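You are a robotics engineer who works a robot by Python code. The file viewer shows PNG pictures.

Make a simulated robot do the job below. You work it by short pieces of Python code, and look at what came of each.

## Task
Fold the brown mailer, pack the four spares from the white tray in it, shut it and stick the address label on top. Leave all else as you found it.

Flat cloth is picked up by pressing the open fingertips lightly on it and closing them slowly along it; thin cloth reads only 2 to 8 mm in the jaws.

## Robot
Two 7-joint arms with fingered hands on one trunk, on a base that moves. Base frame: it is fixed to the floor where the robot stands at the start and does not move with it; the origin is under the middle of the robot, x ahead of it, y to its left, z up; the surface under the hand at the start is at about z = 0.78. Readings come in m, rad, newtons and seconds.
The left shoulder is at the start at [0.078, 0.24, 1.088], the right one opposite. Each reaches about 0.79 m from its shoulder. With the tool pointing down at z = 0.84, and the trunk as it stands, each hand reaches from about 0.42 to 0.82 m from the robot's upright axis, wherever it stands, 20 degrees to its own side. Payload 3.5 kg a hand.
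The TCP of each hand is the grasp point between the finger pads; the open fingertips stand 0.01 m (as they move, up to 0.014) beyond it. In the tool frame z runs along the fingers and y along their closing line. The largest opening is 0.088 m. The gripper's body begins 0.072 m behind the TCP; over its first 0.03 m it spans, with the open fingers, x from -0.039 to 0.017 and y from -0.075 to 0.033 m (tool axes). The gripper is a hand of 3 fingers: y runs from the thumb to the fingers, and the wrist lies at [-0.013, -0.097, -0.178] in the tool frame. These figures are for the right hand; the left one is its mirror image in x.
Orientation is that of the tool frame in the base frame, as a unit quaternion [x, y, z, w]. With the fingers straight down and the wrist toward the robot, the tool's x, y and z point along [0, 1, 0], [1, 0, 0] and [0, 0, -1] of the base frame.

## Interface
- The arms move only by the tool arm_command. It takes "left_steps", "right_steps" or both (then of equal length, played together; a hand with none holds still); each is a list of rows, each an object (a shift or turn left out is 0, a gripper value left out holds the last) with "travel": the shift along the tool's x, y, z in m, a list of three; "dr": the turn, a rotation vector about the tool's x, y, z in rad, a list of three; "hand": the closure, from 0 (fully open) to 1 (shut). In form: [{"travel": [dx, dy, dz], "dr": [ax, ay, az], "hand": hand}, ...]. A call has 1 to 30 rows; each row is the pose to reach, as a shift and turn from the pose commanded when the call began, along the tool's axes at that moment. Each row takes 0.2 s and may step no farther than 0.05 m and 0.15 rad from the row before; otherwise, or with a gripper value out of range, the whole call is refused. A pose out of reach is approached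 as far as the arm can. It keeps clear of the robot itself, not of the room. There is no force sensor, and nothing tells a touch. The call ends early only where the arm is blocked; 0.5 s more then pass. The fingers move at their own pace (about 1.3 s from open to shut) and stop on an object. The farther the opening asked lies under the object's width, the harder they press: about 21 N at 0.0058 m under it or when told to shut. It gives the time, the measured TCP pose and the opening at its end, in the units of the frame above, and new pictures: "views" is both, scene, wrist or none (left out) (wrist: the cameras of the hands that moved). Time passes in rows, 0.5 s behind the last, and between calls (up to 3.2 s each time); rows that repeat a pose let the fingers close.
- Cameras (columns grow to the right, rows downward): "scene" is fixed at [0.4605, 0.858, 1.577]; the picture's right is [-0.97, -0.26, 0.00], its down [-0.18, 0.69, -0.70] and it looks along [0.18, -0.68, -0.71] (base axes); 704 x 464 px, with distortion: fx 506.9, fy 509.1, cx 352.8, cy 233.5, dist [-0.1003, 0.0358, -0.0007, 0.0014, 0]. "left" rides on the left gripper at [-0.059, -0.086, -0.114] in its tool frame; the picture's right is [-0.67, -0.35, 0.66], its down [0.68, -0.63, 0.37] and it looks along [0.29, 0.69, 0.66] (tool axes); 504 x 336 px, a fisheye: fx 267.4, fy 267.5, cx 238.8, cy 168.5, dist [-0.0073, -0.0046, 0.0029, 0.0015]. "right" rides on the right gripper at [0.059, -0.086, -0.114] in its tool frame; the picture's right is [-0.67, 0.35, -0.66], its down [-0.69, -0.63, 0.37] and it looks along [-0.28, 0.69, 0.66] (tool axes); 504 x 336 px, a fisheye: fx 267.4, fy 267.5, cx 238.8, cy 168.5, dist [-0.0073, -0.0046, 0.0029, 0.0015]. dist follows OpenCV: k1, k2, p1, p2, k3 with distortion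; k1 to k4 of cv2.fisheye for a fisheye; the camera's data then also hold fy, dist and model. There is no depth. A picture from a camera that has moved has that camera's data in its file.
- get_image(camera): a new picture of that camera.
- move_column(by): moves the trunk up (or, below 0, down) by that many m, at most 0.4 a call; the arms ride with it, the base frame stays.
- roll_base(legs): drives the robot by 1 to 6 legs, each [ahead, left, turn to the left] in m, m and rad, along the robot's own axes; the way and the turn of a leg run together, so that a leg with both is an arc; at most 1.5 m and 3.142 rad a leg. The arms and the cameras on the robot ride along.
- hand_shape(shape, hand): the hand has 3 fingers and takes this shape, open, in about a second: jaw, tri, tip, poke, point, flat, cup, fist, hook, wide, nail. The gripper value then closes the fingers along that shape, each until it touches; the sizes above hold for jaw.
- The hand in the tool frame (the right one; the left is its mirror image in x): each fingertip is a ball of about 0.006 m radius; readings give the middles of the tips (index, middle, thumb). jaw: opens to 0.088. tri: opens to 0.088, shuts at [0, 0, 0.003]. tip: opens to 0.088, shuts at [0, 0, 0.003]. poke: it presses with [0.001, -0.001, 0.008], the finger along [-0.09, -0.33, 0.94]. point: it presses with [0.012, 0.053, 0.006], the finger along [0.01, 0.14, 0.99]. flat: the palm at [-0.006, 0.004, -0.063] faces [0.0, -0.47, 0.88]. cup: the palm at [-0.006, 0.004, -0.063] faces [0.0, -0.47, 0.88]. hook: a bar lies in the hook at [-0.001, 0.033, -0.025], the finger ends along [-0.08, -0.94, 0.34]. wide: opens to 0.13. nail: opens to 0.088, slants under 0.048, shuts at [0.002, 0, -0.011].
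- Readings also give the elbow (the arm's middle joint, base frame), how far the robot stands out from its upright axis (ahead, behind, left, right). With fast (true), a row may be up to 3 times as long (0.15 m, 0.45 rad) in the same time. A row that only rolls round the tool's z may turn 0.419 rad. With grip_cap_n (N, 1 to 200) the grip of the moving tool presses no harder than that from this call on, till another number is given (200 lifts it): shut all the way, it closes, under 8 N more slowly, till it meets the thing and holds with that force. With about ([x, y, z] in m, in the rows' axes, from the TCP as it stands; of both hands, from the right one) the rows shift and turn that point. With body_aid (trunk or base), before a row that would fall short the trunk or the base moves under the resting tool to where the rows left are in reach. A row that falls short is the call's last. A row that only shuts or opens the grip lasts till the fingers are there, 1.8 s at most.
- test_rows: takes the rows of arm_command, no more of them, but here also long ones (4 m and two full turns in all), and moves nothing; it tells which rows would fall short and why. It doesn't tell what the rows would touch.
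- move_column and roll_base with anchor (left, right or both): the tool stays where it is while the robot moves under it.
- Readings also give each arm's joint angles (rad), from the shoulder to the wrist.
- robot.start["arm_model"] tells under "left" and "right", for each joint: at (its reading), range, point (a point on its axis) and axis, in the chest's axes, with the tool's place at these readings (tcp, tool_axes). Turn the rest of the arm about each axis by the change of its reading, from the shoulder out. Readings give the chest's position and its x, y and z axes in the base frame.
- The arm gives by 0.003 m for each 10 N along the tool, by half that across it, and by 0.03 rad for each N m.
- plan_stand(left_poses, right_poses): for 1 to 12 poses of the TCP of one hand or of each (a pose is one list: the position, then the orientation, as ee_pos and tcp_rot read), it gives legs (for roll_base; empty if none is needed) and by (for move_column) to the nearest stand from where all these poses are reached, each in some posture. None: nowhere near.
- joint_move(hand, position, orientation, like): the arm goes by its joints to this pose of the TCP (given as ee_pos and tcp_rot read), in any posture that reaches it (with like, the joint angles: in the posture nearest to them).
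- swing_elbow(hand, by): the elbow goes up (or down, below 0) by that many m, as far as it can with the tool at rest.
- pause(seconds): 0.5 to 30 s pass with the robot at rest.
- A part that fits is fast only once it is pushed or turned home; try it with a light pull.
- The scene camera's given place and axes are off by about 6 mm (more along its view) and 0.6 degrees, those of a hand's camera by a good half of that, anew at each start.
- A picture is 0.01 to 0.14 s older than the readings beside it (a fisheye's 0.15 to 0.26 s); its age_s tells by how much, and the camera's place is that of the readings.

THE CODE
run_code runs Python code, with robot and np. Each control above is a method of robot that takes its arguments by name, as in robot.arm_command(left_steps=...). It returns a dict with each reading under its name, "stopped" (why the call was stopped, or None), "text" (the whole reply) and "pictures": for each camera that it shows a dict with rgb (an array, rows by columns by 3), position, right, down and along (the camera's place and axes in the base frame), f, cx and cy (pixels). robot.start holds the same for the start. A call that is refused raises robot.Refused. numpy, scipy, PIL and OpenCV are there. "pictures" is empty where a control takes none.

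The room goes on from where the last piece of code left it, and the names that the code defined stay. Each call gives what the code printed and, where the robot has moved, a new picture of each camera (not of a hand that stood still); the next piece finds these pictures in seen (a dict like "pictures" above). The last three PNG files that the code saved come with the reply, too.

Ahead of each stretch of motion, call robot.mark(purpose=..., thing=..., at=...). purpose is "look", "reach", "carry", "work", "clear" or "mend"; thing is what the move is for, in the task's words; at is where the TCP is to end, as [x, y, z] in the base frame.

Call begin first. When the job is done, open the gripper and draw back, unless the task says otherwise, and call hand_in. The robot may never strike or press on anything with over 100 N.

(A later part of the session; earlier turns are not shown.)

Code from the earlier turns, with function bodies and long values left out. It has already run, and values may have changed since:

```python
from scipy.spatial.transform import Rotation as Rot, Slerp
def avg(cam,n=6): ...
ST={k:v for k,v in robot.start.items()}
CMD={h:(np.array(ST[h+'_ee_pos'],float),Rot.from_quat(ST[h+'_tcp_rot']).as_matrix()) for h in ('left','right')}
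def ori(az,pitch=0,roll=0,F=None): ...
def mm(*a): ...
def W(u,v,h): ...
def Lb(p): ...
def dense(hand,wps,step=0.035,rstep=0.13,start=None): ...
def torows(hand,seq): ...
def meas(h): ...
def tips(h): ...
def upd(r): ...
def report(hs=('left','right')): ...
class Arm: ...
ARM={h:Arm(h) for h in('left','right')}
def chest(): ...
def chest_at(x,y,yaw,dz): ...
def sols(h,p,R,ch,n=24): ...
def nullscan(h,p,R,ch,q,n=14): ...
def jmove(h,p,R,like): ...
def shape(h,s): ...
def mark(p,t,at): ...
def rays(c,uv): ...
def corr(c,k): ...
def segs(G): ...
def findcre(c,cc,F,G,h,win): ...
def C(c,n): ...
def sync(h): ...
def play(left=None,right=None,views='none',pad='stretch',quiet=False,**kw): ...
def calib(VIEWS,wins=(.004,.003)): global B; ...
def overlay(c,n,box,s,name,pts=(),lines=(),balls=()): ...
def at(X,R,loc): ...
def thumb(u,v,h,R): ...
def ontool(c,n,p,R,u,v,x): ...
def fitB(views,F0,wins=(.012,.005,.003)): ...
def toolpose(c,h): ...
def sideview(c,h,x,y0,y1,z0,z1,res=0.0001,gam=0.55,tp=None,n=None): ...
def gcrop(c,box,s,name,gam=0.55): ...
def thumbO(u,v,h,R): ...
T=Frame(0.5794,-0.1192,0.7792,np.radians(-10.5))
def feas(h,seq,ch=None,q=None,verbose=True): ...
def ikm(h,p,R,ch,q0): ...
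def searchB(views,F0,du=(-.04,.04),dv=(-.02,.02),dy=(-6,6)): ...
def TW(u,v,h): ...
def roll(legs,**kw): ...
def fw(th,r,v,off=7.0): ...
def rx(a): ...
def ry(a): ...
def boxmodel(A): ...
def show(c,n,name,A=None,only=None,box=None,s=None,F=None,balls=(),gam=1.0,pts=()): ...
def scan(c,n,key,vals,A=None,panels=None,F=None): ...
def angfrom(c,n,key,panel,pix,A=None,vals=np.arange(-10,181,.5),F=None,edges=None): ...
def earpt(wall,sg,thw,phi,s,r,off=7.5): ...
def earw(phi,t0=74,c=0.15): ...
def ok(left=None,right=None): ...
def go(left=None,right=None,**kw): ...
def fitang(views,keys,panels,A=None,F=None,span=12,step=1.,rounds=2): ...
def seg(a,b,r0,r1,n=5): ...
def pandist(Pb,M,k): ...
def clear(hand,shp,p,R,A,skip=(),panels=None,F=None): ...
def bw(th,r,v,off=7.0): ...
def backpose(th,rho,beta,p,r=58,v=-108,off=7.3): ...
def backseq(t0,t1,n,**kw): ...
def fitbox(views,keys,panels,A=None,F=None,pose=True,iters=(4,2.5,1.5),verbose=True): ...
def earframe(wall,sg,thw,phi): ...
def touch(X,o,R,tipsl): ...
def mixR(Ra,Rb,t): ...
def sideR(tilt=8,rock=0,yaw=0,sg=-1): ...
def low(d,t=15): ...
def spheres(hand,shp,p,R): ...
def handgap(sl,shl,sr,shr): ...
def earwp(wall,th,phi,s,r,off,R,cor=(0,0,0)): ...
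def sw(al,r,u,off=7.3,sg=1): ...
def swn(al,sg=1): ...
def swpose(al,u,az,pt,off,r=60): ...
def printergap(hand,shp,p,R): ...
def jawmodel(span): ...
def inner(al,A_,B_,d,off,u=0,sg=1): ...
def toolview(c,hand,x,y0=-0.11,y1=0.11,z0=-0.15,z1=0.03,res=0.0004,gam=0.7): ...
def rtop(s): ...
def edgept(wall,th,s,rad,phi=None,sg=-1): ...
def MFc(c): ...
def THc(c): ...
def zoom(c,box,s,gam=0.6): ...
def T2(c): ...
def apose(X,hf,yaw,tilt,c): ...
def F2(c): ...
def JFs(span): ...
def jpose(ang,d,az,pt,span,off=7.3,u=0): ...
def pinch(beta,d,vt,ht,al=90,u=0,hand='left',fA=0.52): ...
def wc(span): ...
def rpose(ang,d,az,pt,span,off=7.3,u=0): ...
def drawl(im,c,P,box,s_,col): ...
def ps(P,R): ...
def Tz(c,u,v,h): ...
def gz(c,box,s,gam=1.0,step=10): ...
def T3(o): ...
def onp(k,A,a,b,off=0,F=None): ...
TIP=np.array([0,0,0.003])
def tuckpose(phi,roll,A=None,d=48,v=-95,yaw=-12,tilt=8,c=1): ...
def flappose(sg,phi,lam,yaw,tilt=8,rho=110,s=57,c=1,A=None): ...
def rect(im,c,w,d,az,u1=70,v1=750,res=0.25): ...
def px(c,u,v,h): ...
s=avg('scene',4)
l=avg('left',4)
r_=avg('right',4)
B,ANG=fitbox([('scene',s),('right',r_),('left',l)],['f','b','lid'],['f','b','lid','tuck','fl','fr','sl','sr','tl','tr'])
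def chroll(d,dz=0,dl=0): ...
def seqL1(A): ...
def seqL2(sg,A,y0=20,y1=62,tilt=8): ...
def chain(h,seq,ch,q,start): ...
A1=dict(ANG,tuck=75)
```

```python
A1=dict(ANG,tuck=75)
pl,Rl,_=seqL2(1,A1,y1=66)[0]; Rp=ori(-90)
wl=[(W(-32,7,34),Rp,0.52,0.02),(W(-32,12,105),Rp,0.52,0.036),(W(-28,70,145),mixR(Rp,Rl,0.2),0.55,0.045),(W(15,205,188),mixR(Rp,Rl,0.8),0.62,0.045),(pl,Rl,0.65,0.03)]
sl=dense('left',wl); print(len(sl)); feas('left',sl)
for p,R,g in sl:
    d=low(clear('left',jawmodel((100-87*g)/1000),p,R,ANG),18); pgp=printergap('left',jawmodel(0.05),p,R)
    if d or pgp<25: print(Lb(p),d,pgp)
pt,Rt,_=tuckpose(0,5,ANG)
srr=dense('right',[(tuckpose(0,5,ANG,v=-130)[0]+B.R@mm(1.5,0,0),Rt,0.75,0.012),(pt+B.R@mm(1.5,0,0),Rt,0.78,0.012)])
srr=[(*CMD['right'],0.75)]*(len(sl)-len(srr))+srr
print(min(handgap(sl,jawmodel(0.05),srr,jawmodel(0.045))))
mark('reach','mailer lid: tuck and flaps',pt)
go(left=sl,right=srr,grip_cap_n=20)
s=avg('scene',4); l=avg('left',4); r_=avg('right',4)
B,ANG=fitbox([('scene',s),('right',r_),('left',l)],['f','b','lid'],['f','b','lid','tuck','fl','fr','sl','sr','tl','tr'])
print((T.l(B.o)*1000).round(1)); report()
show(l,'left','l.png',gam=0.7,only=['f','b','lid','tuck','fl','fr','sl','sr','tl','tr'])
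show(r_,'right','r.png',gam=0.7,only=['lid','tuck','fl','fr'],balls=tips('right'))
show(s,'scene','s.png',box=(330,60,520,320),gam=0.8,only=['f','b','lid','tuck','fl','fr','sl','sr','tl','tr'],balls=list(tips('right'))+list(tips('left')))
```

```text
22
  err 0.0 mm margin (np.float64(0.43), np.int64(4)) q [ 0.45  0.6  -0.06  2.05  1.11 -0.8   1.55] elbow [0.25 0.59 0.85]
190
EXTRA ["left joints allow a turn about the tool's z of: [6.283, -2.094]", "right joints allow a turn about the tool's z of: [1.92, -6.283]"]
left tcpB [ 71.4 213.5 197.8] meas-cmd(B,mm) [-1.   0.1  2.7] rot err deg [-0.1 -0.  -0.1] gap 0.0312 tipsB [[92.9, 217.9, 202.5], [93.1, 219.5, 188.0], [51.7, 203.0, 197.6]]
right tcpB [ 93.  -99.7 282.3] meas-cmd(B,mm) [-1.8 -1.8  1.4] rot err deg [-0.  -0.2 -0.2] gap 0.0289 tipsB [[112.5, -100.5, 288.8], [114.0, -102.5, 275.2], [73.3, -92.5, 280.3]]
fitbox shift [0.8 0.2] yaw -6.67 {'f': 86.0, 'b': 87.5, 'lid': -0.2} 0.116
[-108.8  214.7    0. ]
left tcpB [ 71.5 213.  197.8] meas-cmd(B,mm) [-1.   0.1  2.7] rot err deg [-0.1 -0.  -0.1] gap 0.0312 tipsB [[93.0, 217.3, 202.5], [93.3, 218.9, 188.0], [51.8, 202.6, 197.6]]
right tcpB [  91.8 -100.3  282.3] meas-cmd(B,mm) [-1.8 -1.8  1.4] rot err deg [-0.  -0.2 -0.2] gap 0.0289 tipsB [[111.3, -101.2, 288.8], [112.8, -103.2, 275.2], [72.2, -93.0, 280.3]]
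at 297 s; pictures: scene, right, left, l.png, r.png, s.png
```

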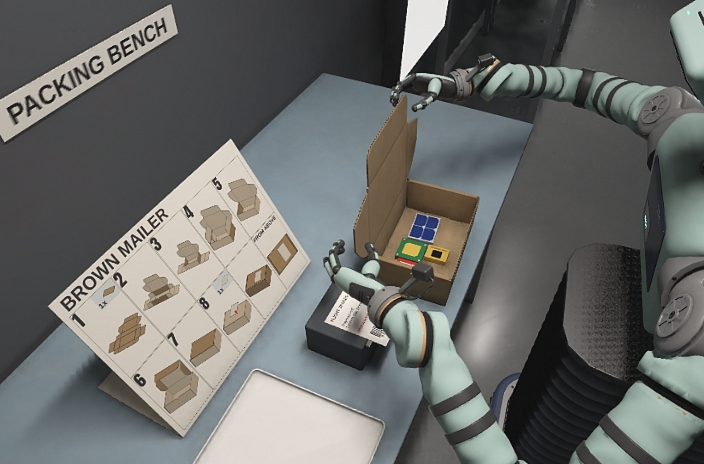

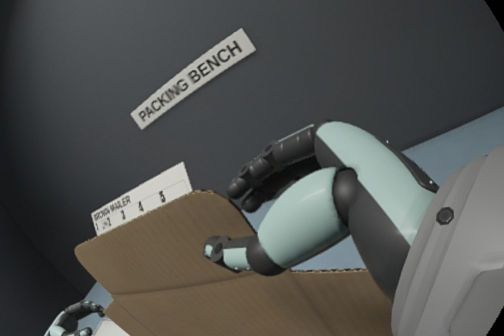

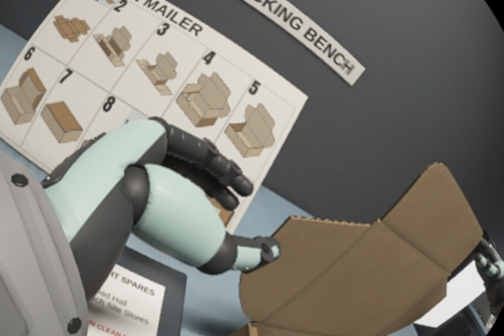

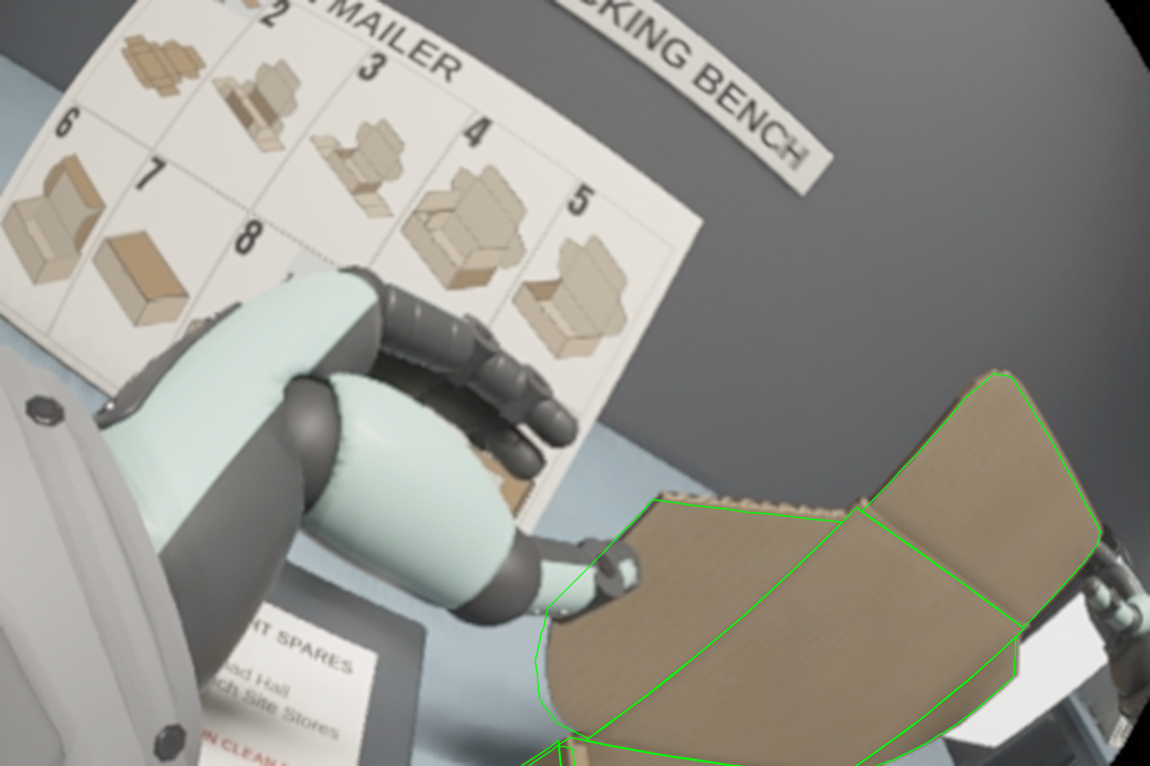

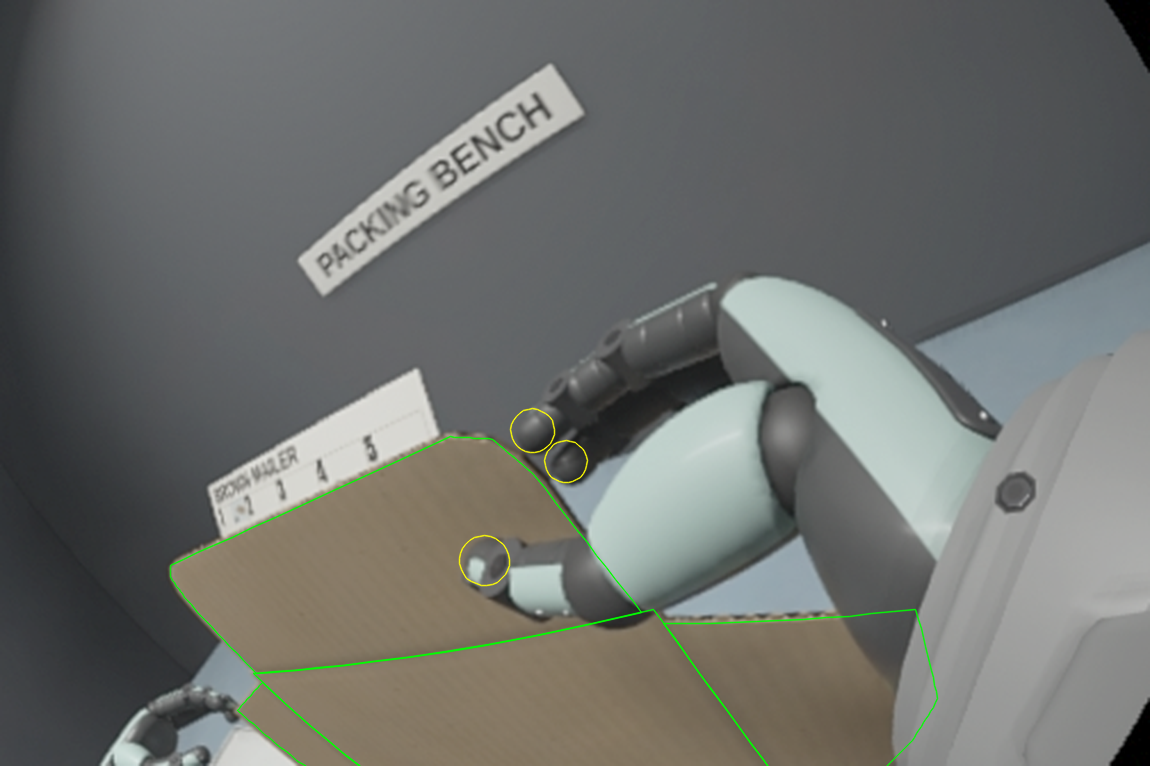

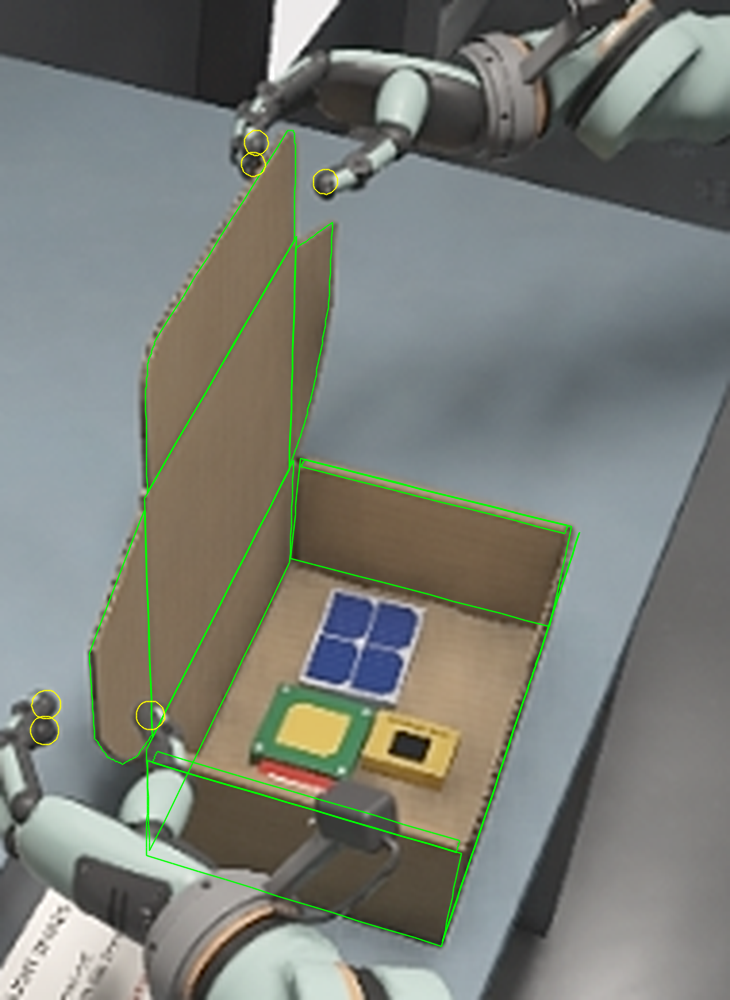

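```python
ANG['f']=88.4
off=B.R@mm(1.8,1.8,-1.4)
def tk(ph,c=1,v=-89,ro=None):
    p,R,_=tuckpose(ph,np.interp(ph,[0,45,90,125],[5,48,84,108]) if ro is None else ro,ANG,v=v); return (p+off,R,c)
mark('work','mailer lid: tuck',tk(125)[0])
play(right=[tk(0,0.84),tk(0,1.0)],grip_cap_n=20)
print(ST['right_fingertips'])
sq=[tk(2,ro=10)]+[tk(ph) for ph in np.linspace(9,45,6)]
go(right=dense('right',sq))
s=avg('scene',4); l=avg('left',4); r_=avg('right',4)
B2,A2=fitbox([('scene',s),('right',r_),('left',l)],['b','lid','tuck'],['f','b','lid','tuck','fl','fr','sl','sr','tl','tr'],A=dict(ANG,tuck=42))
print(ST['right_fingertips'])
show(l,'left','l.png',A=A2,F=B2,box=(230,100,504,336),gam=0.7,only=['b','lid','tuck','fl','fr'],balls=tips('right'))
show(s,'scene','s.png',A=A2,F=B2,box=(330,60,520,320),gam=0.8,only=['f','b','lid','tuck','fl','fr','sl','sr','tl','tr'],balls=list(tips('right')))
```

```text
EXTRA ["right joints allow a turn about the tool's z of: [1.92, -6.283]"]
right tcpB [ 91.8 -92.2 279.3] meas-cmd(B,mm) [-1.2 -2.1 -0.3] rot err deg [-0.  -0.2 -0.5] gap 0.0002 tipsB [[94.7, -89.2, 284.9], [95.6, -91.8, 271.0], [85.1, -88.9, 280.0]]
[[0.0058, 0.0027, 0.0028], [-0.0083, 0.0028, 0.0024], [0.0016, -0.0072, 0.0016]]
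EXTRA ["right joints allow a turn about the tool's z of: [2.793, -6.283]"]
right tcpB [ 52.3 -94.4 272. ] meas-cmd(B,mm) [-5.9 -4.4  5. ] rot err deg [ 0.  -0.1  0.3] gap 0.0 tipsB [[54.5, -89.7, 279.7], [58.6, -95.8, 266.8], [45.0, -91.4, 272.2]]
fitbox shift [-1. -2.] yaw -7.18 {'b': 86.8, 'lid': 9.7, 'tuck': 12.6} 0.111
[[0.0049, 0.0065, 0.0045], [-0.0082, 0.0004, 0.0011], [0.0061, -0.005, 0.0007]]
at 301 s; pictures: scene, right, l.png, s.png
```

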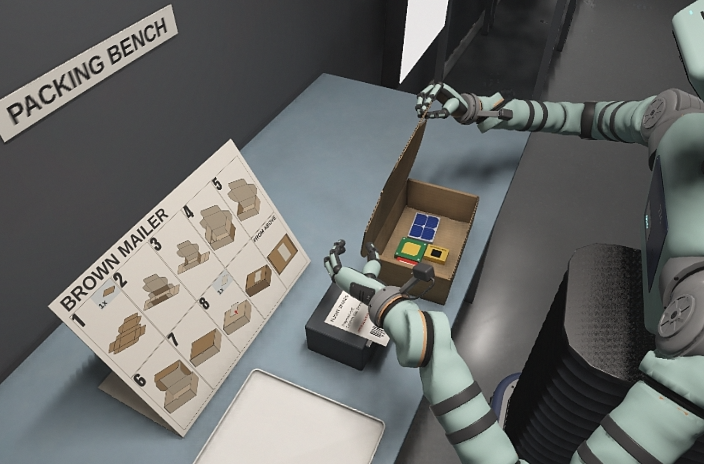

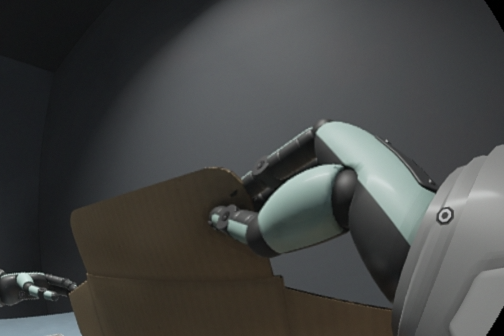

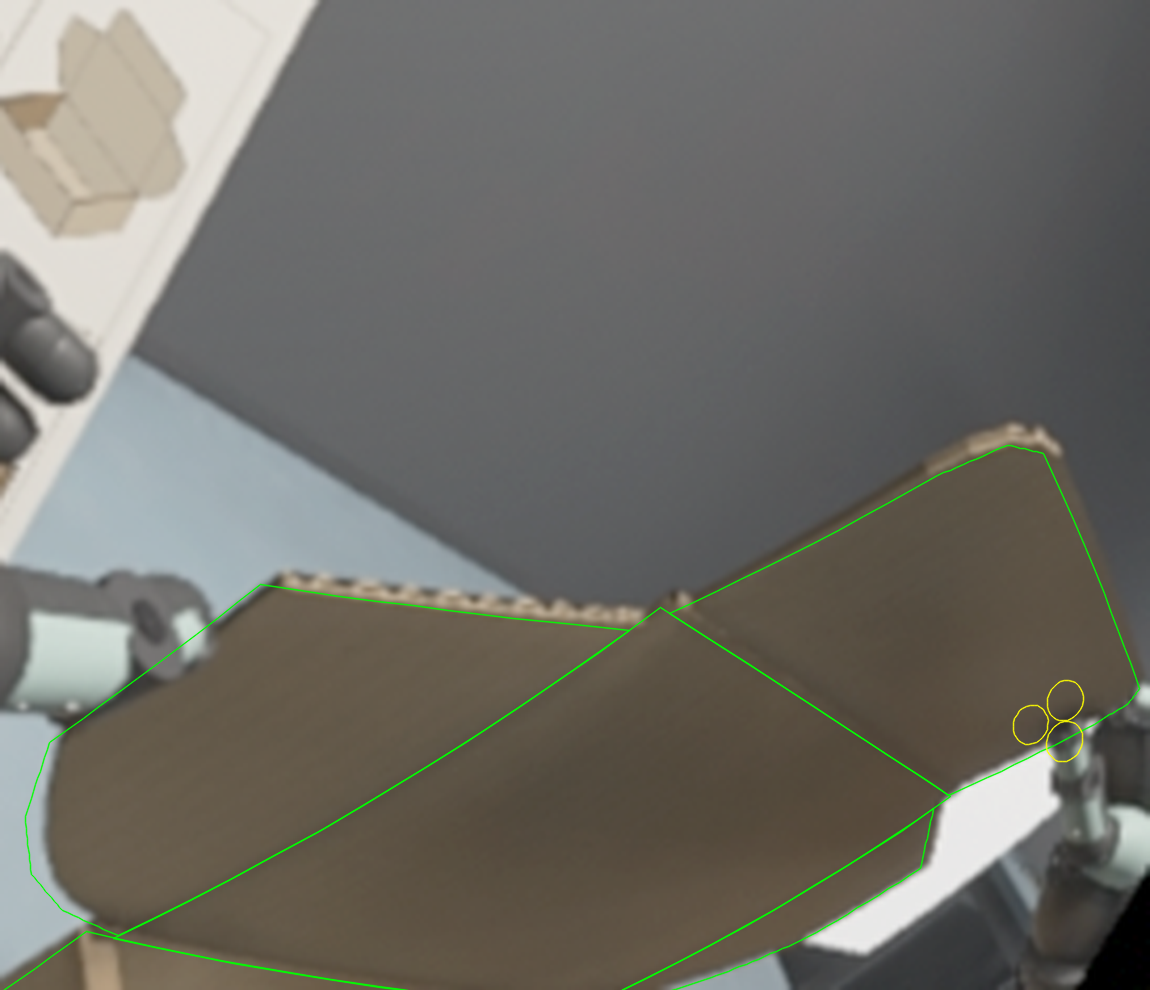

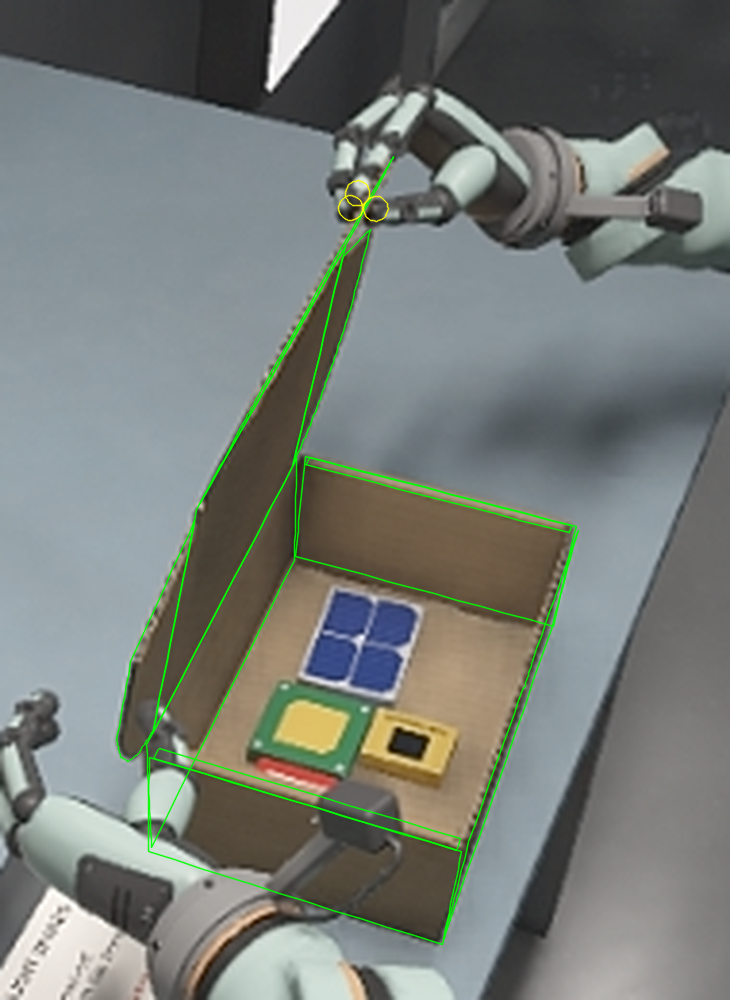

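```python
def tucklever(psi,lam,roll,di=55,v=-88,yaw=-12,tilt=8,th=12.0,A=None):
    """psi, lam: tuck and lid from the vertical"""
    A=dict(A or ANG); A['lid']=lam+(90-A['b']); A['tuck']=psi-lam
    R=B.R@Rot.from_euler('z',yaw,degrees=True).as_matrix()@ry(-roll)@B.R.T@sideR(tilt)
    n=B.R@np.array([np.cos(np.radians(psi)),0,np.sin(np.radians(psi))]); nt=R.T@n
    S=max(9.0,(th-5.5*nt[0])/nt[1]); idx=mm(5.5,S/2,2.5)
    X=onp('tuck',A,311+di,v)+n*th/2000
    return (X-R@idx,R,wc(S) if S>14 else 1.0),S,A
B,ANG=B2,dict(ANG,b=A2['b'])
path=[(19,6.5,56,46),(19,6.5,66,49),(19,6.5,76,52),(19,6.5,84,55),(30,5,94,55),(42,3.5,105,55),(54,2,114,55),(66,1,116,53),(80,0,116,52),(95,0,115,51),(110,0,114,50),(125,0,113,50)]
sq=[]
for psi,lam,ro,di in path:
    (p,R,g),S,A=tucklever(psi,lam,ro,di); sq.append((p,R,g))
    th_=p+R@mm(0,-S/2,2.5); d=pandist(B.l(th_)[None]*1000,boxmodel(A),'tuck'); Rk,tk_=boxmodel(A)['tuck'][1]
    print(psi,ro,'S %.0f g %.2f'%(S,g),Lb(p),'thumb flat',((B.l(th_)*1000-tk_)@Rk).round(0),low(clear('right',jawmodel(max(S,14)/1000),p,R,A,panels=['lid','fr','b','sr','tr']),22))
print(Lb(CMD['right'][0]))
sd=dense('right',sq); print(len(sd)); feas('right',sd); print(ok(right=sd))
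```

```text
19 56 S 19 g 0.95 [ 54.9 -90.9 266.5] thumb flat [341. -87.   7.] {}
19 66 S 23 g 0.92 [ 54.9 -91.2 267.3] thumb flat [339. -88.   7.] {'thumb': (21, 'lid')}
19 76 S 30 g 0.87 [ 55.3 -91.4 267. ] thumb flat [335. -88.   7.] {'thumb': (17, 'lid')}
19 84 S 40 g 0.79 [ 56.  -91.8 265.5] thumb flat [328. -89.   7.] {'thumb': (10, 'lid')}
30 94 S 38 g 0.81 [ 53.2 -92.5 264.3] thumb flat [330. -90.   7.] {'thumb': (12, 'lid')}
42 105 S 36 g 0.82 [ 50.4 -93.2 261.2] thumb flat [331. -92.   7.] {'thumb': (14, 'lid')}
54 114 S 33 g 0.85 [ 47.4 -93.5 257. ] thumb flat [335. -93.   7.] {'thumb': (17, 'lid')}
66 116 S 25 g 0.91 [ 43.9 -93.3 250.9] thumb flat [342. -92.   7.] {}
80 116 S 19 g 0.96 [ 41.  -93.  241.6] thumb flat [348. -91.   7.] {}
95 115 S 15 g 0.99 [ 39.  -92.8 229.8] thumb flat [352. -91.   7.] {}
110 114 S 13 g 1.00 [ 40.7 -92.7 217.7] thumb flat [355. -91.   7.] {}
125 113 S 11 g 1.00 [ 45.1 -92.6 205.8] thumb flat [358. -91.   7.] {}
[ 60.  -87.6 267. ]
19
  err 0.0 mm margin (np.float64(0.53), np.int64(4)) q [ 0.66  0.79 -0.42  1.45 -0.4   1.39  0.4 ] elbow [ 0.23 -0.23  0.9 ]
True
at 301 s; pictures: scene
```

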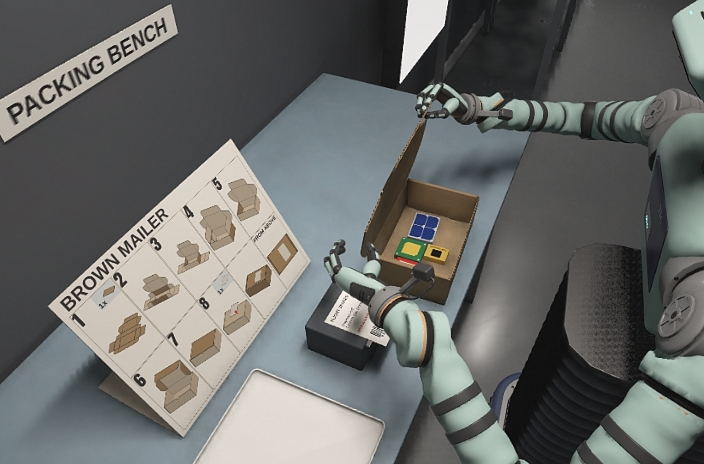

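```python
off=B.R@mm(2,2,-1.5)
sq=[(p+off,R,g) for p,R,g in sq]
pc,Rc=CMD['right']
s1=[(sq[0][0],mixR(Rc,sq[0][1],0.5),0.9)]+dense('right',[(sq[1][0],sq[1][1],0.84),(sq[2][0],sq[2][1],0.8),sq[3],sq[4],sq[5],sq[6]],start=(sq[0][0],mixR(Rc,sq[0][1],0.5)),rstep=0.14)
s1=[(p,R,min(g,0.9) if i<3 else g) for i,(p,R,g) in enumerate(s1)]
print([round(g,2) for p,R,g in s1])
go(right=s1,grip_cap_n=20)
s=avg('scene',4); l=avg('left',4); r_=avg('right',4)
B2,A2=fitbox([('scene',s),('right',r_),('left',l)],['b','lid','tuck'],['f','b','lid','tuck','fl','fr','sl','sr','tl','tr'],A=dict(ANG,lid=7,tuck=44))
print(ST['right_fingertips'])
show(l,'left','l.png',A=A2,F=B2,box=(230,100,504,336),gam=0.7,only=['b','lid','tuck','fl','fr'],balls=tips('right'))
show(s,'scene','s.png',A=A2,F=B2,box=(330,60,520,320),gam=0.8,only=['f','b','lid','tuck','fl','fr','sl','sr','tl','tr'],balls=list(tips('right')))
```

```text
[0.9, 0.9, 0.84, 0.82, 0.8, 0.79, 0.8, 0.81, 0.81, 0.82, 0.83, 0.85]
EXTRA ["right joints allow a turn about the tool's z of: [4.014, -6.283]"]
right tcpB [ 47.4 -93.9 254.5] meas-cmd(B,mm) [-2.  -2.3 -1. ] rot err deg [-0.1  0.5  0.2] gap 0.0265 tipsB [[38.3, -89.9, 268.3], [51.3, -94.6, 268.7], [47.3, -92.7, 239.5]]
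fitbox shift [2.5 2.5] yaw -9.93 {'b': 91.0, 'lid': 4.3, 'tuck': 39.7} 0.107
[[0.0037, 0.0166, 0.0015], [-0.0092, 0.0114, 0.0013], [0.0065, -0.0136, 0.0003]]
at 304 s; pictures: scene, right, l.png, s.png
```

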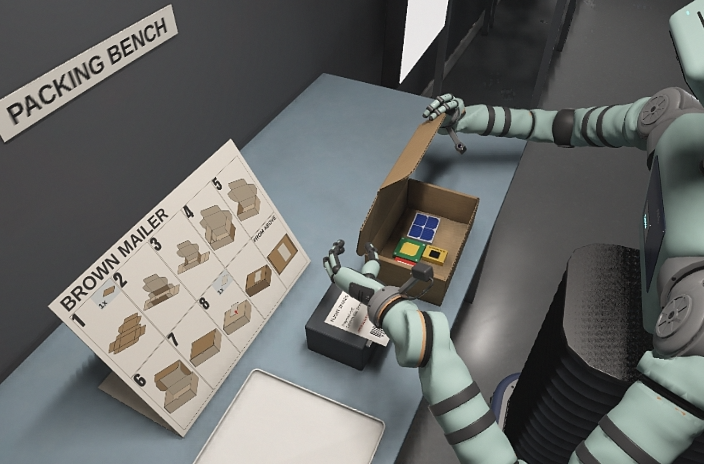

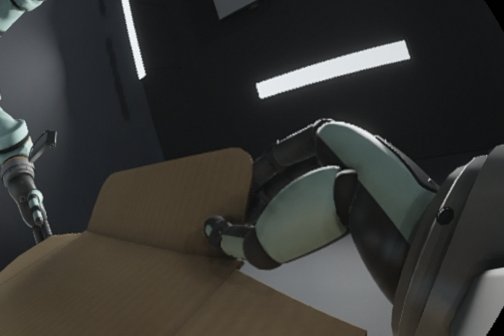

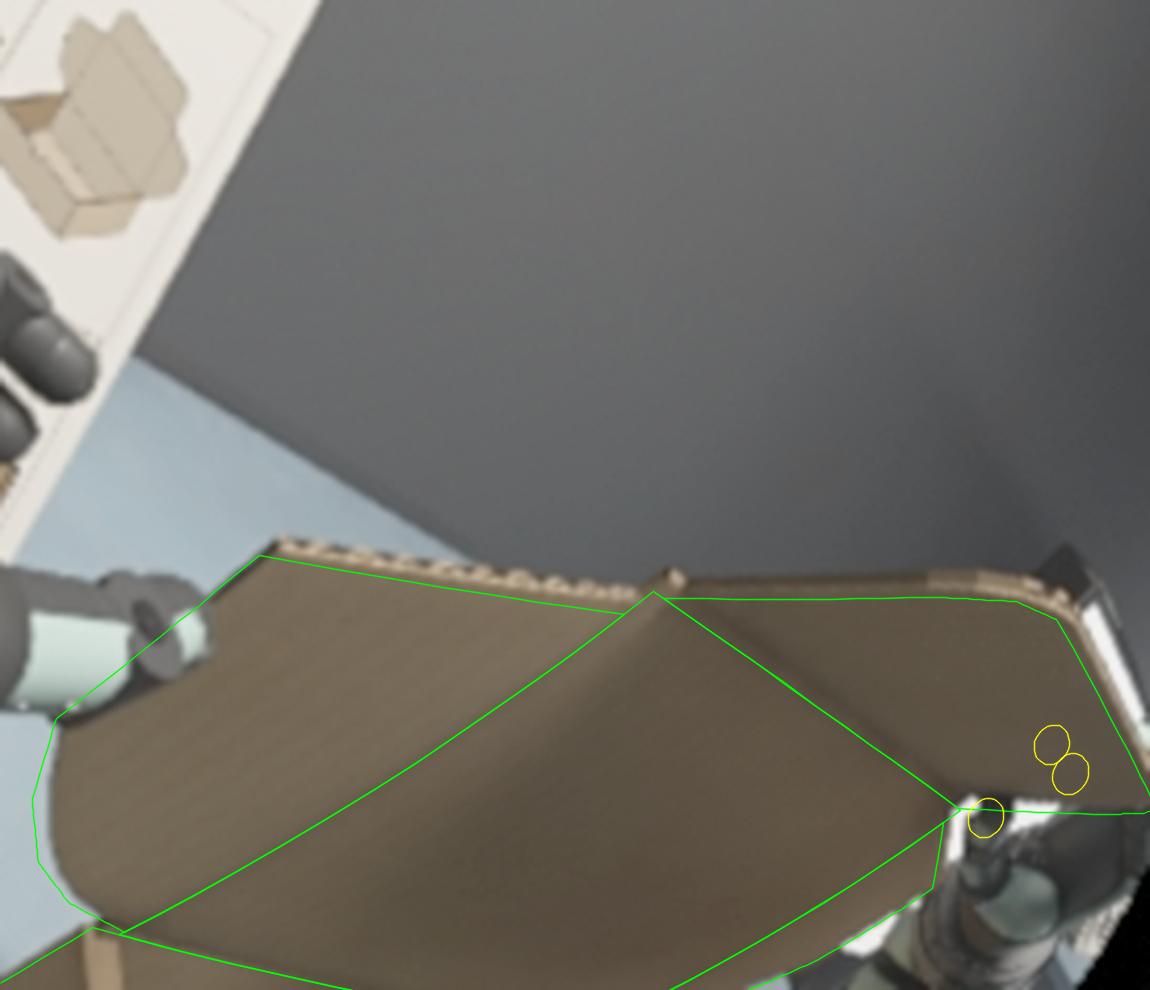

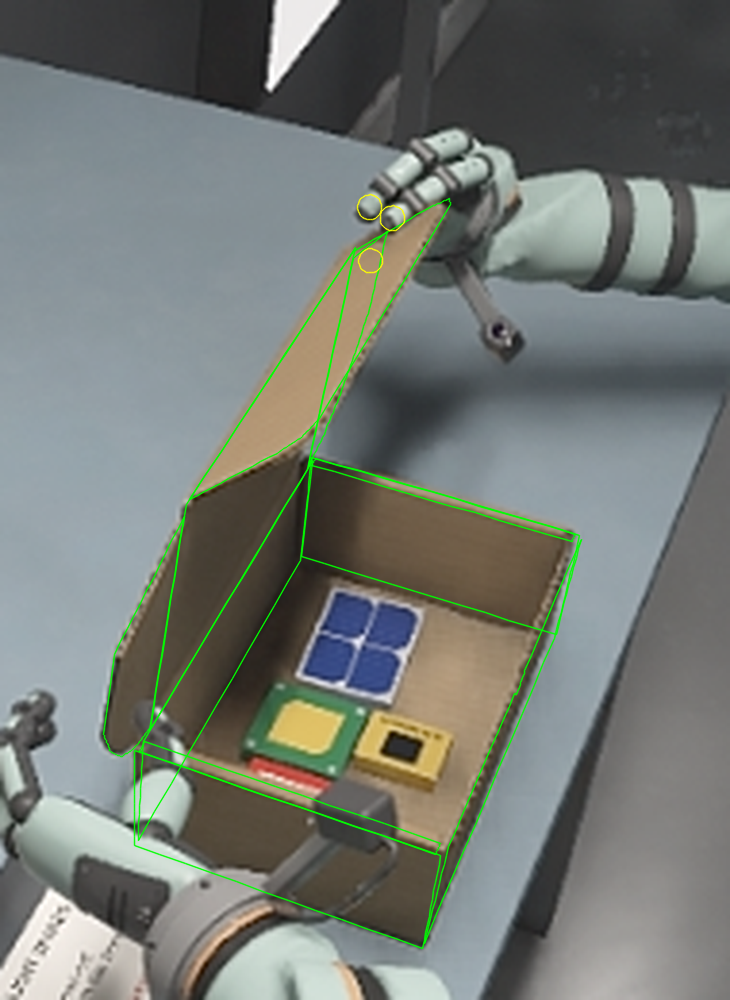

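```python
B,ANG=B2,dict(ANG,b=90.0)
print((T.l(B.o)*1000).round(1))
path=[(60,4,119,52,-9),(72,3,120,51,-8),(84,2,119,50,-7),(97,1,117,49,-6),(111,0,115,48,-6),(125,0,114,47,-6)]
sq=[]
for psi,lam,ro,di,yw in path:
    (p,R,g),S,A=tucklever(psi,lam,ro,di,yaw=yw,v=-89); sq.append((p+off,R,min(1,g+0.03)))
    print(psi,ro,'S %.0f g %.2f'%(S,g),Lb(p),low(clear('right',jawmodel(max(S,14)/1000),p,R,A,panels=['lid','fr','b','sr','tr']),22))
print(Lb(meas('right')[0]))
go(right=dense('right',sq,step=0.008),grip_cap_n=12)
s=avg('scene',4); l=avg('left',4); r_=avg('right',4)
B2,A2=fitbox([('scene',s),('right',r_),('left',l)],['b','lid','tuck'],['f','b','lid','tuck','fl','fr','sl','sr','tl','tr'],A=dict(ANG,lid=2,tuck=118))
print(ST['right_fingertips'])
show(l,'left','l.png',A=A2,F=B2,box=(230,100,504,336),gam=0.7,only=['b','lid','tuck','fl','fr'],balls=tips('right'))
show(s,'scene','s.png',A=A2,F=B2,box=(330,60,520,320),gam=0.8,only=['f','b','lid','tuck','fl','fr','sl','sr','tl','tr'],balls=list(tips('right')))
```

```text
[-107.4  215.4    0. ]
60 119 S 32 g 0.85 [ 37.9 -94.1 252.2] {'palm': (18, 'fr'), 'flange': (17, 'fr'), 'thumb': (15, 'lid')}
72 120 S 24 g 0.92 [ 34.2 -93.7 246.4] {'palm': (19, 'fr'), 'flange': (18, 'fr')}
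84 119 S 18 g 0.96 [ 33.1 -93.3 238.4] {'palm': (20, 'fr'), 'flange': (18, 'fr')}
97 117 S 15 g 0.99 [ 34.6 -93.  228.6] {'palm': (20, 'fr'), 'flange': (18, 'fr')}
111 115 S 12 g 1.00 [ 39.  -93.  217.8] {'palm': (19, 'fr'), 'flange': (17, 'fr')}
125 114 S 11 g 1.00 [ 43.7 -92.9 207.8] {'palm': (15, 'fr'), 'flange': (15, 'fr')}
[ 49.5 -94.1 254.5]
EXTRA ["right joints allow a turn about the tool's z of: [4.189, -6.283]"]
right tcpB [ 41.9 -95.4 210.7] meas-cmd(B,mm) [-3.7 -4.5  4.4] rot err deg [ 0.3 -0.5  0. ] gap 0.0098 tipsB [[34.2, -92.0, 216.4], [48.7, -93.3, 224.7], [41.3, -94.7, 206.0]]
fitbox shift [4.4 0.7] yaw -8.81 {'b': 87.7, 'lid': 10.1, 'tuck': 118.3} 0.104
[[0.0053, 0.0085, 0.0019], [-0.0112, 0.01, 0.0044], [0.0026, -0.004, 0.0002]]
at 307 s; pictures: scene, right, l.png, s.png
```

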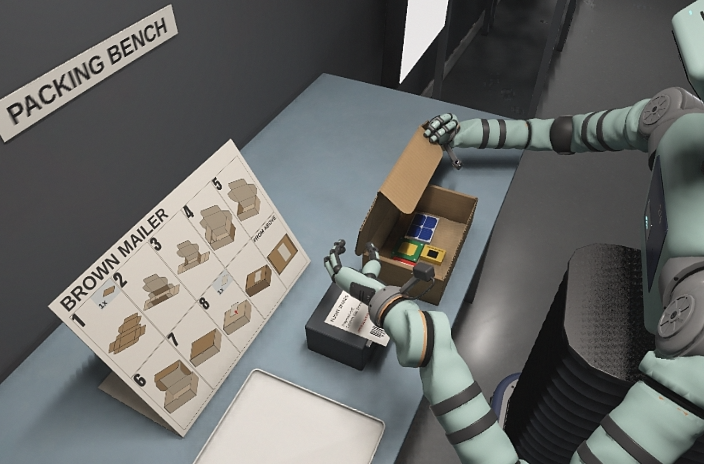

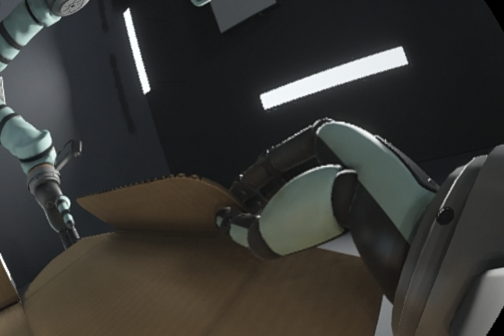

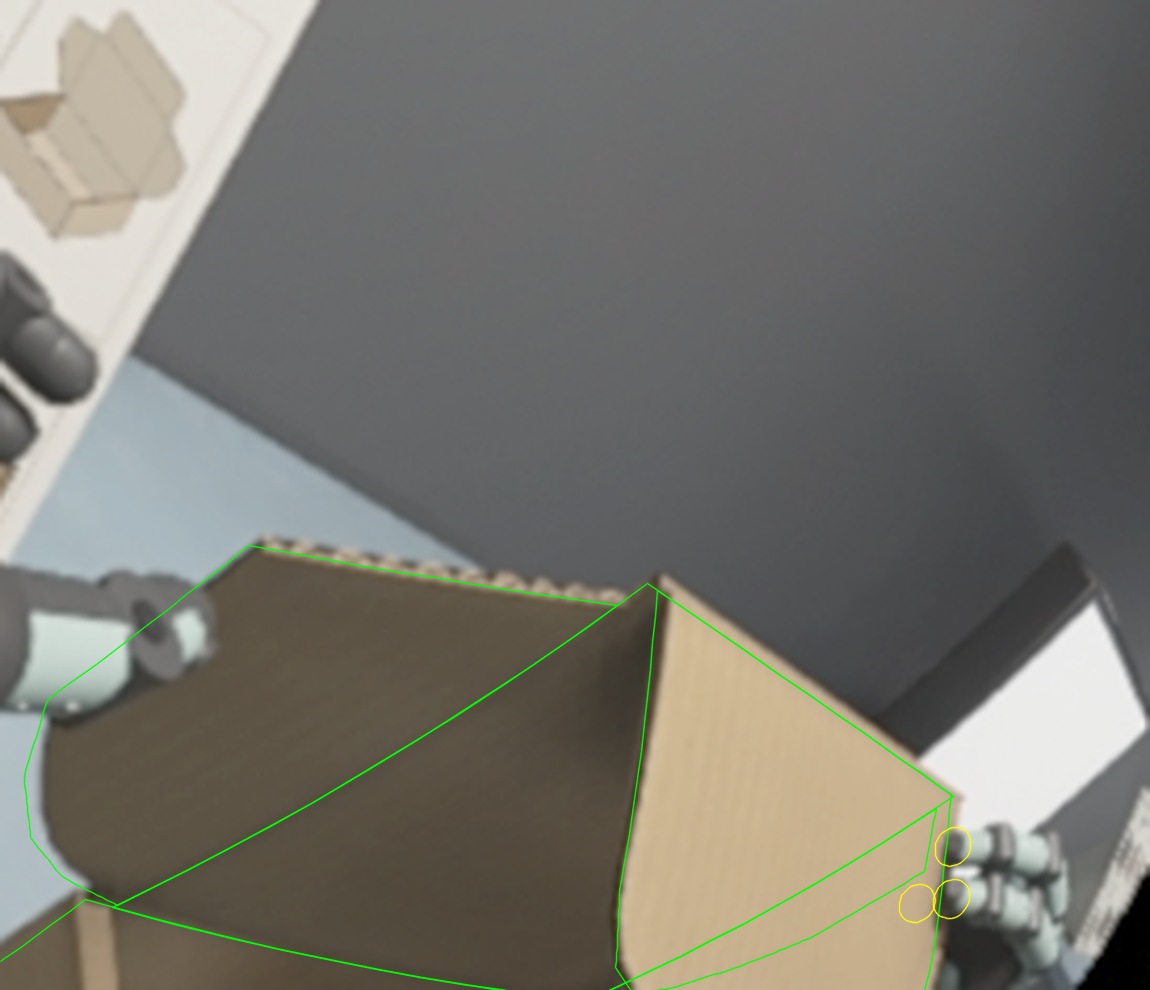

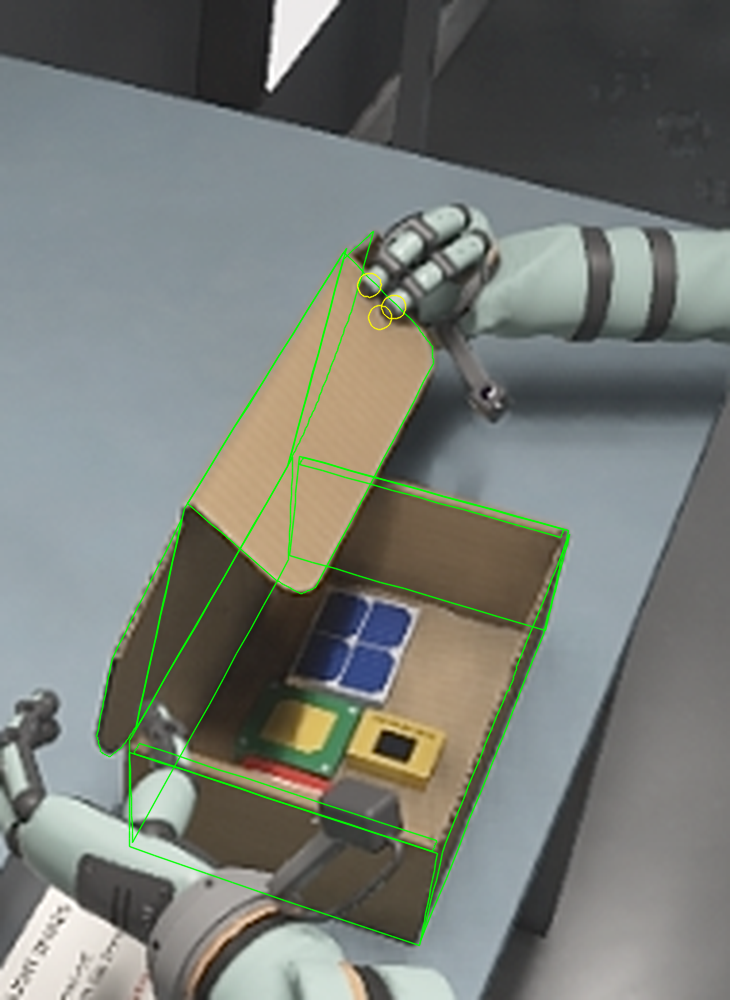

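```python
B,ANG=B2,dict(ANG,b=88.0)
def tr(psi,lam,ro,S,v,d=34):
    A=dict(ANG,lid=lam+2,tuck=psi-lam); R=B.R@Rot.from_euler('z',-8,degrees=True).as_matrix()@ry(-ro)@B.R.T@sideR(8)
    return (onp('tuck',A,311+d,v)-R@TIP+off,R,wc(S))
sq=[tr(116,7,110,24,-91),tr(104,6,104,34,-91),tr(92,6,97,42,-92),tr(84,6,90,46,-97),tr(82,6,83,46,-118),tr(82,6,76,46,-142)]
print([Lb(p).tolist() for p,R,g in sq])
mark('clear','mailer lid: tuck',sq[-1][0])
go(right=dense('right',sq))
s=avg('scene',4); l=avg('left',4); r_=avg('right',4)
B2,A2=fitbox([('scene',s),('right',r_),('left',l)],['b','lid','tuck'],['f','b','lid','tuck','fl','fr','sl','sr','tl','tr'],A=dict(ANG,lid=6,tuck=72))
print(ST['right_fingertips'])
show(s,'scene','s.png',A=A2,F=B2,box=(330,60,520,320),gam=0.8,only=['f','b','lid','tuck','fl','fr','sl','sr','tl','tr'],balls=list(tips('right')))
```

```text
[[33.6, -91.8, 215.2], [33.8, -91.8, 222.2], [32.8, -92.8, 229.3], [33.0, -97.8, 234.1], [33.1, -118.8, 235.3], [33.2, -142.8, 235.3]]
EXTRA ["right joints allow a turn about the tool's z of: [3.316, -6.283]"]
right tcpB [  30.9 -146.1  235.9] meas-cmd(B,mm) [-2.3 -3.2  0.6] rot err deg [ 0.1 -0.1  0. ] gap 0.0344 tipsB [[32.1, -143.0, 259.2], [46.4, -146.4, 255.5], [26.5, -143.6, 214.3]]
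fitbox shift [1.2 1.1] yaw -8.98 {'b': 87.6, 'lid': 1.7, 'tuck': 59.4} 0.13
[[0.0053, 0.0228, 0.0025], [-0.0099, 0.0227, 0.0033], [-0.0004, -0.0221, 0.0018]]
at 309 s; pictures: scene, right, s.png
```

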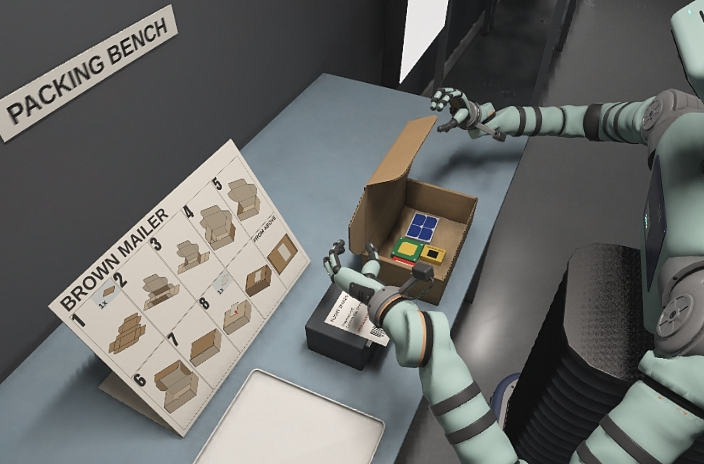

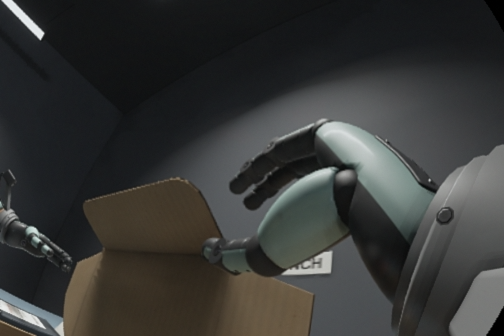

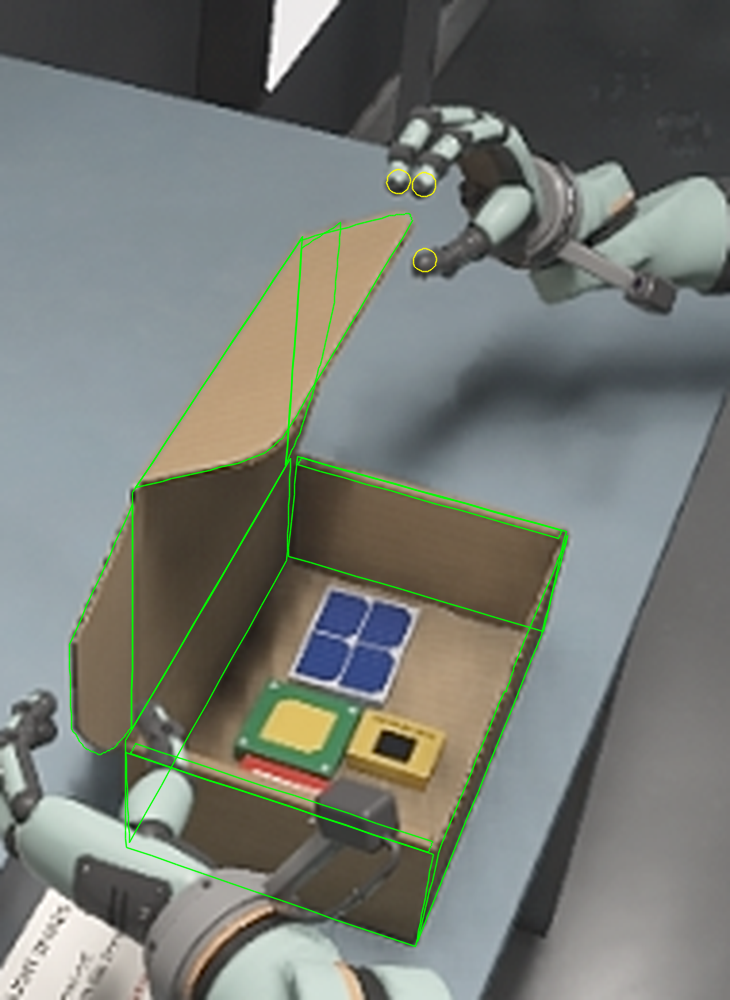

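```python
B,ANG=B2,dict(A2)
x,y,hd=ST['robot x, y, heading']; print(Lb(np.array([x,y,0.78])),np.degrees(hd-B.yaw))
def chleg(a,lft,turn):
    c=chest(); x,y,hd=ST['robot x, y, heading']; o=np.array([x,y,0.]); Rz=Rot.from_euler('z',turn).as_matrix()
    d=Rot.from_euler('z',hd).as_matrix()@np.array([a,lft,0.])
    f=lambda p:o+d+Rz@(p-o)
    return (f(c[0]),Rz@c[1]),f,Rz
def seqL2(sg,A,y0=42,y1=70,tilt=8,s=52):
    p,R,_=flappose(sg,0,A['lid'],y0,tilt,s=s,A=A); out=B.R@mm(-12,sg*36,0); S=[(p+out,R,.7),(p,R,.7)]
    for ph in np.linspace(0,95,11)[1:]: S.append(flappose(sg,ph,A['lid']+(8-A['lid'])*ph/95,np.interp(ph,[0,30,95],[y0,y0+20,y1]),tilt,s=s,A=A))
    for lam in np.linspace(8,46,6)[1:]: S.append(flappose(sg,95,lam,y1,tilt,s=s,A=A))
    p,R,_=S[-1]; S.append((p-R[:,2]*0.045,R,.8)); return S
for leg in((-0.14,0,0),(-0.14,-0.02,-0.05),(-0.18,-0.02,-0.05),(-0.22,-0.02,-0.05)):
    ch,f,Rz=chleg(*leg); print(leg)
    for h,sg in(('right',-1),('left',1)):
        st=(f(CMD[h][0]),Rz@CMD[h][1])
        q,t=chain(h,seqL2(sg,ANG),ch,np.array(ST[h+'_joint angles']),st); print('  ',h,Lb(st[0]),t)
```

```text
[-492.7   21.9    0.8] 3.940645049211798
(-0.14, 0, 0)
   right [-107.3 -153.5  235.3] err 0.0 worst (0.25, 2) q [ 0.2 -0.1 -0.2  2.1 -0.7 -1.   2.4] elbow low [-617.   35.   10.]
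   left [-82.9 203.6 195.1] err 0.0 worst (0.2, 2) q [ 0.3 -0.2 -0.4  1.9 -0.8 -1.1  2.5] elbow low [-624.  393.   18.]
(-0.14, -0.02, -0.05)
   right [-114.9 -199.5  235.3] err 0.0 worst (0.23, 2) q [ 0.3 -0.2 -0.3  2.  -0.7 -1.1  2.5] elbow low [-614.   20.   13.]
   left [-72.6 156.  195.1] err 0.0 worst (0.23, 2) q [ 0.3 -0.2 -0.3  2.  -0.7 -1.   2.4] elbow low [-627.  378.   14.]
(-0.18, -0.02, -0.05)
   right [-154.8 -202.2  235.3] err 0.0 worst (0.22, 2) q [ 0.4 -0.2 -0.2  1.9 -0.7 -1.   2.5] elbow low [-618.   23.   20.]
   left [-112.5  153.2  195.1] err 0.0 worst (0.22, 2) q [ 0.4 -0.2 -0.2  1.9 -0.7 -1.   2.4] elbow low [-632.  372.   21.]
(-0.22, -0.02, -0.05)
   right [-194.7 -205.   235.3] err 0.0 worst (0.21, 2) q [ 0.5 -0.2 -0.2  1.8 -0.7 -1.   2.5] elbow low [-625.   26.   32.]
   left [-152.4  150.5  195.1] err 0.0 worst (0.22, 2) q [ 0.5 -0.2 -0.1  1.8 -0.7 -0.9  2.4] elbow low [-639.  365.   32.]
at 309 s; pictures: none, as the robot has not moved
```

```python
mark('reach','mailer lid: side flaps',flappose(-1,0,ANG['lid'],42,s=52)[0])
roll([[-0.17,-0.012,-0.05]]); sync('left'); sync('right'); report()
s=avg('scene',4); l=avg('left',4); r_=avg('right',4)
B2,A2=fitbox([('scene',s),('right',r_),('left',l)],['b','lid','tuck','f'],['f','b','lid','tuck','fl','fr','sl','sr','tl','tr'])
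print((T.l(B2.o)*1000).round(1))
show(l,'left','l.png',A=A2,F=B2,gam=0.7,only=['f','b','lid','tuck','fl','fr','sl','sr','tl','tr'])
show(r_,'right','r.png',A=A2,F=B2,gam=0.7,only=['f','b','lid','tuck','fl','fr','sl','sr','tl','tr'])
for h,sg in(('right',-1),('left',1)):
    sq=dense(h,seqL2(sg,ANG)); 
    t=robot.test_rows(**{h+'_steps':torows(h,[sq[int(round(i))] for i in np.linspace(0,len(sq)-1,30)])})['text']; print(h,len(sq),t)
```

```text
None [-0.135, 0.2161, -0.137] []
left tcpB [-103.3  166.8  197. ] meas-cmd(B,mm) [0. 0. 0.] rot err deg [0. 0. 0.] gap 0.0312 tipsB [[-81.8, 171.0, 201.7], [-81.6, 172.7, 187.2], [-123.1, 156.5, 196.8]]
right tcpB [-146.9 -190.5  235.2] meas-cmd(B,mm) [0. 0. 0.] rot err deg [0. 0. 0.] gap 0.0344 tipsB [[-145.5, -187.5, 258.5], [-131.3, -191.5, 254.7], [-151.3, -187.9, 213.6]]
fitbox shift [ 1.4 -2.5] yaw -9.08 {'b': 88.2, 'lid': 1.0, 'tuck': 62.2, 'f': 87.9} 0.152
[-100.4  214.8    0. ]
right 30 every row is in reach
right fingertips at the last pose, as now bent (base frame): [[0.433, -0.019, 0.914], [0.431, -0.02, 0.899], [0.423, 0.026, 0.909]]
left 25 every row is in reach
left fingertips at the last pose, as now bent (base frame): [[0.477, 0.265, 0.914], [0.475, 0.266, 0.9], [0.455, 0.227, 0.909]]
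at 311 s; pictures: scene, right, left, l.png, r.png
```

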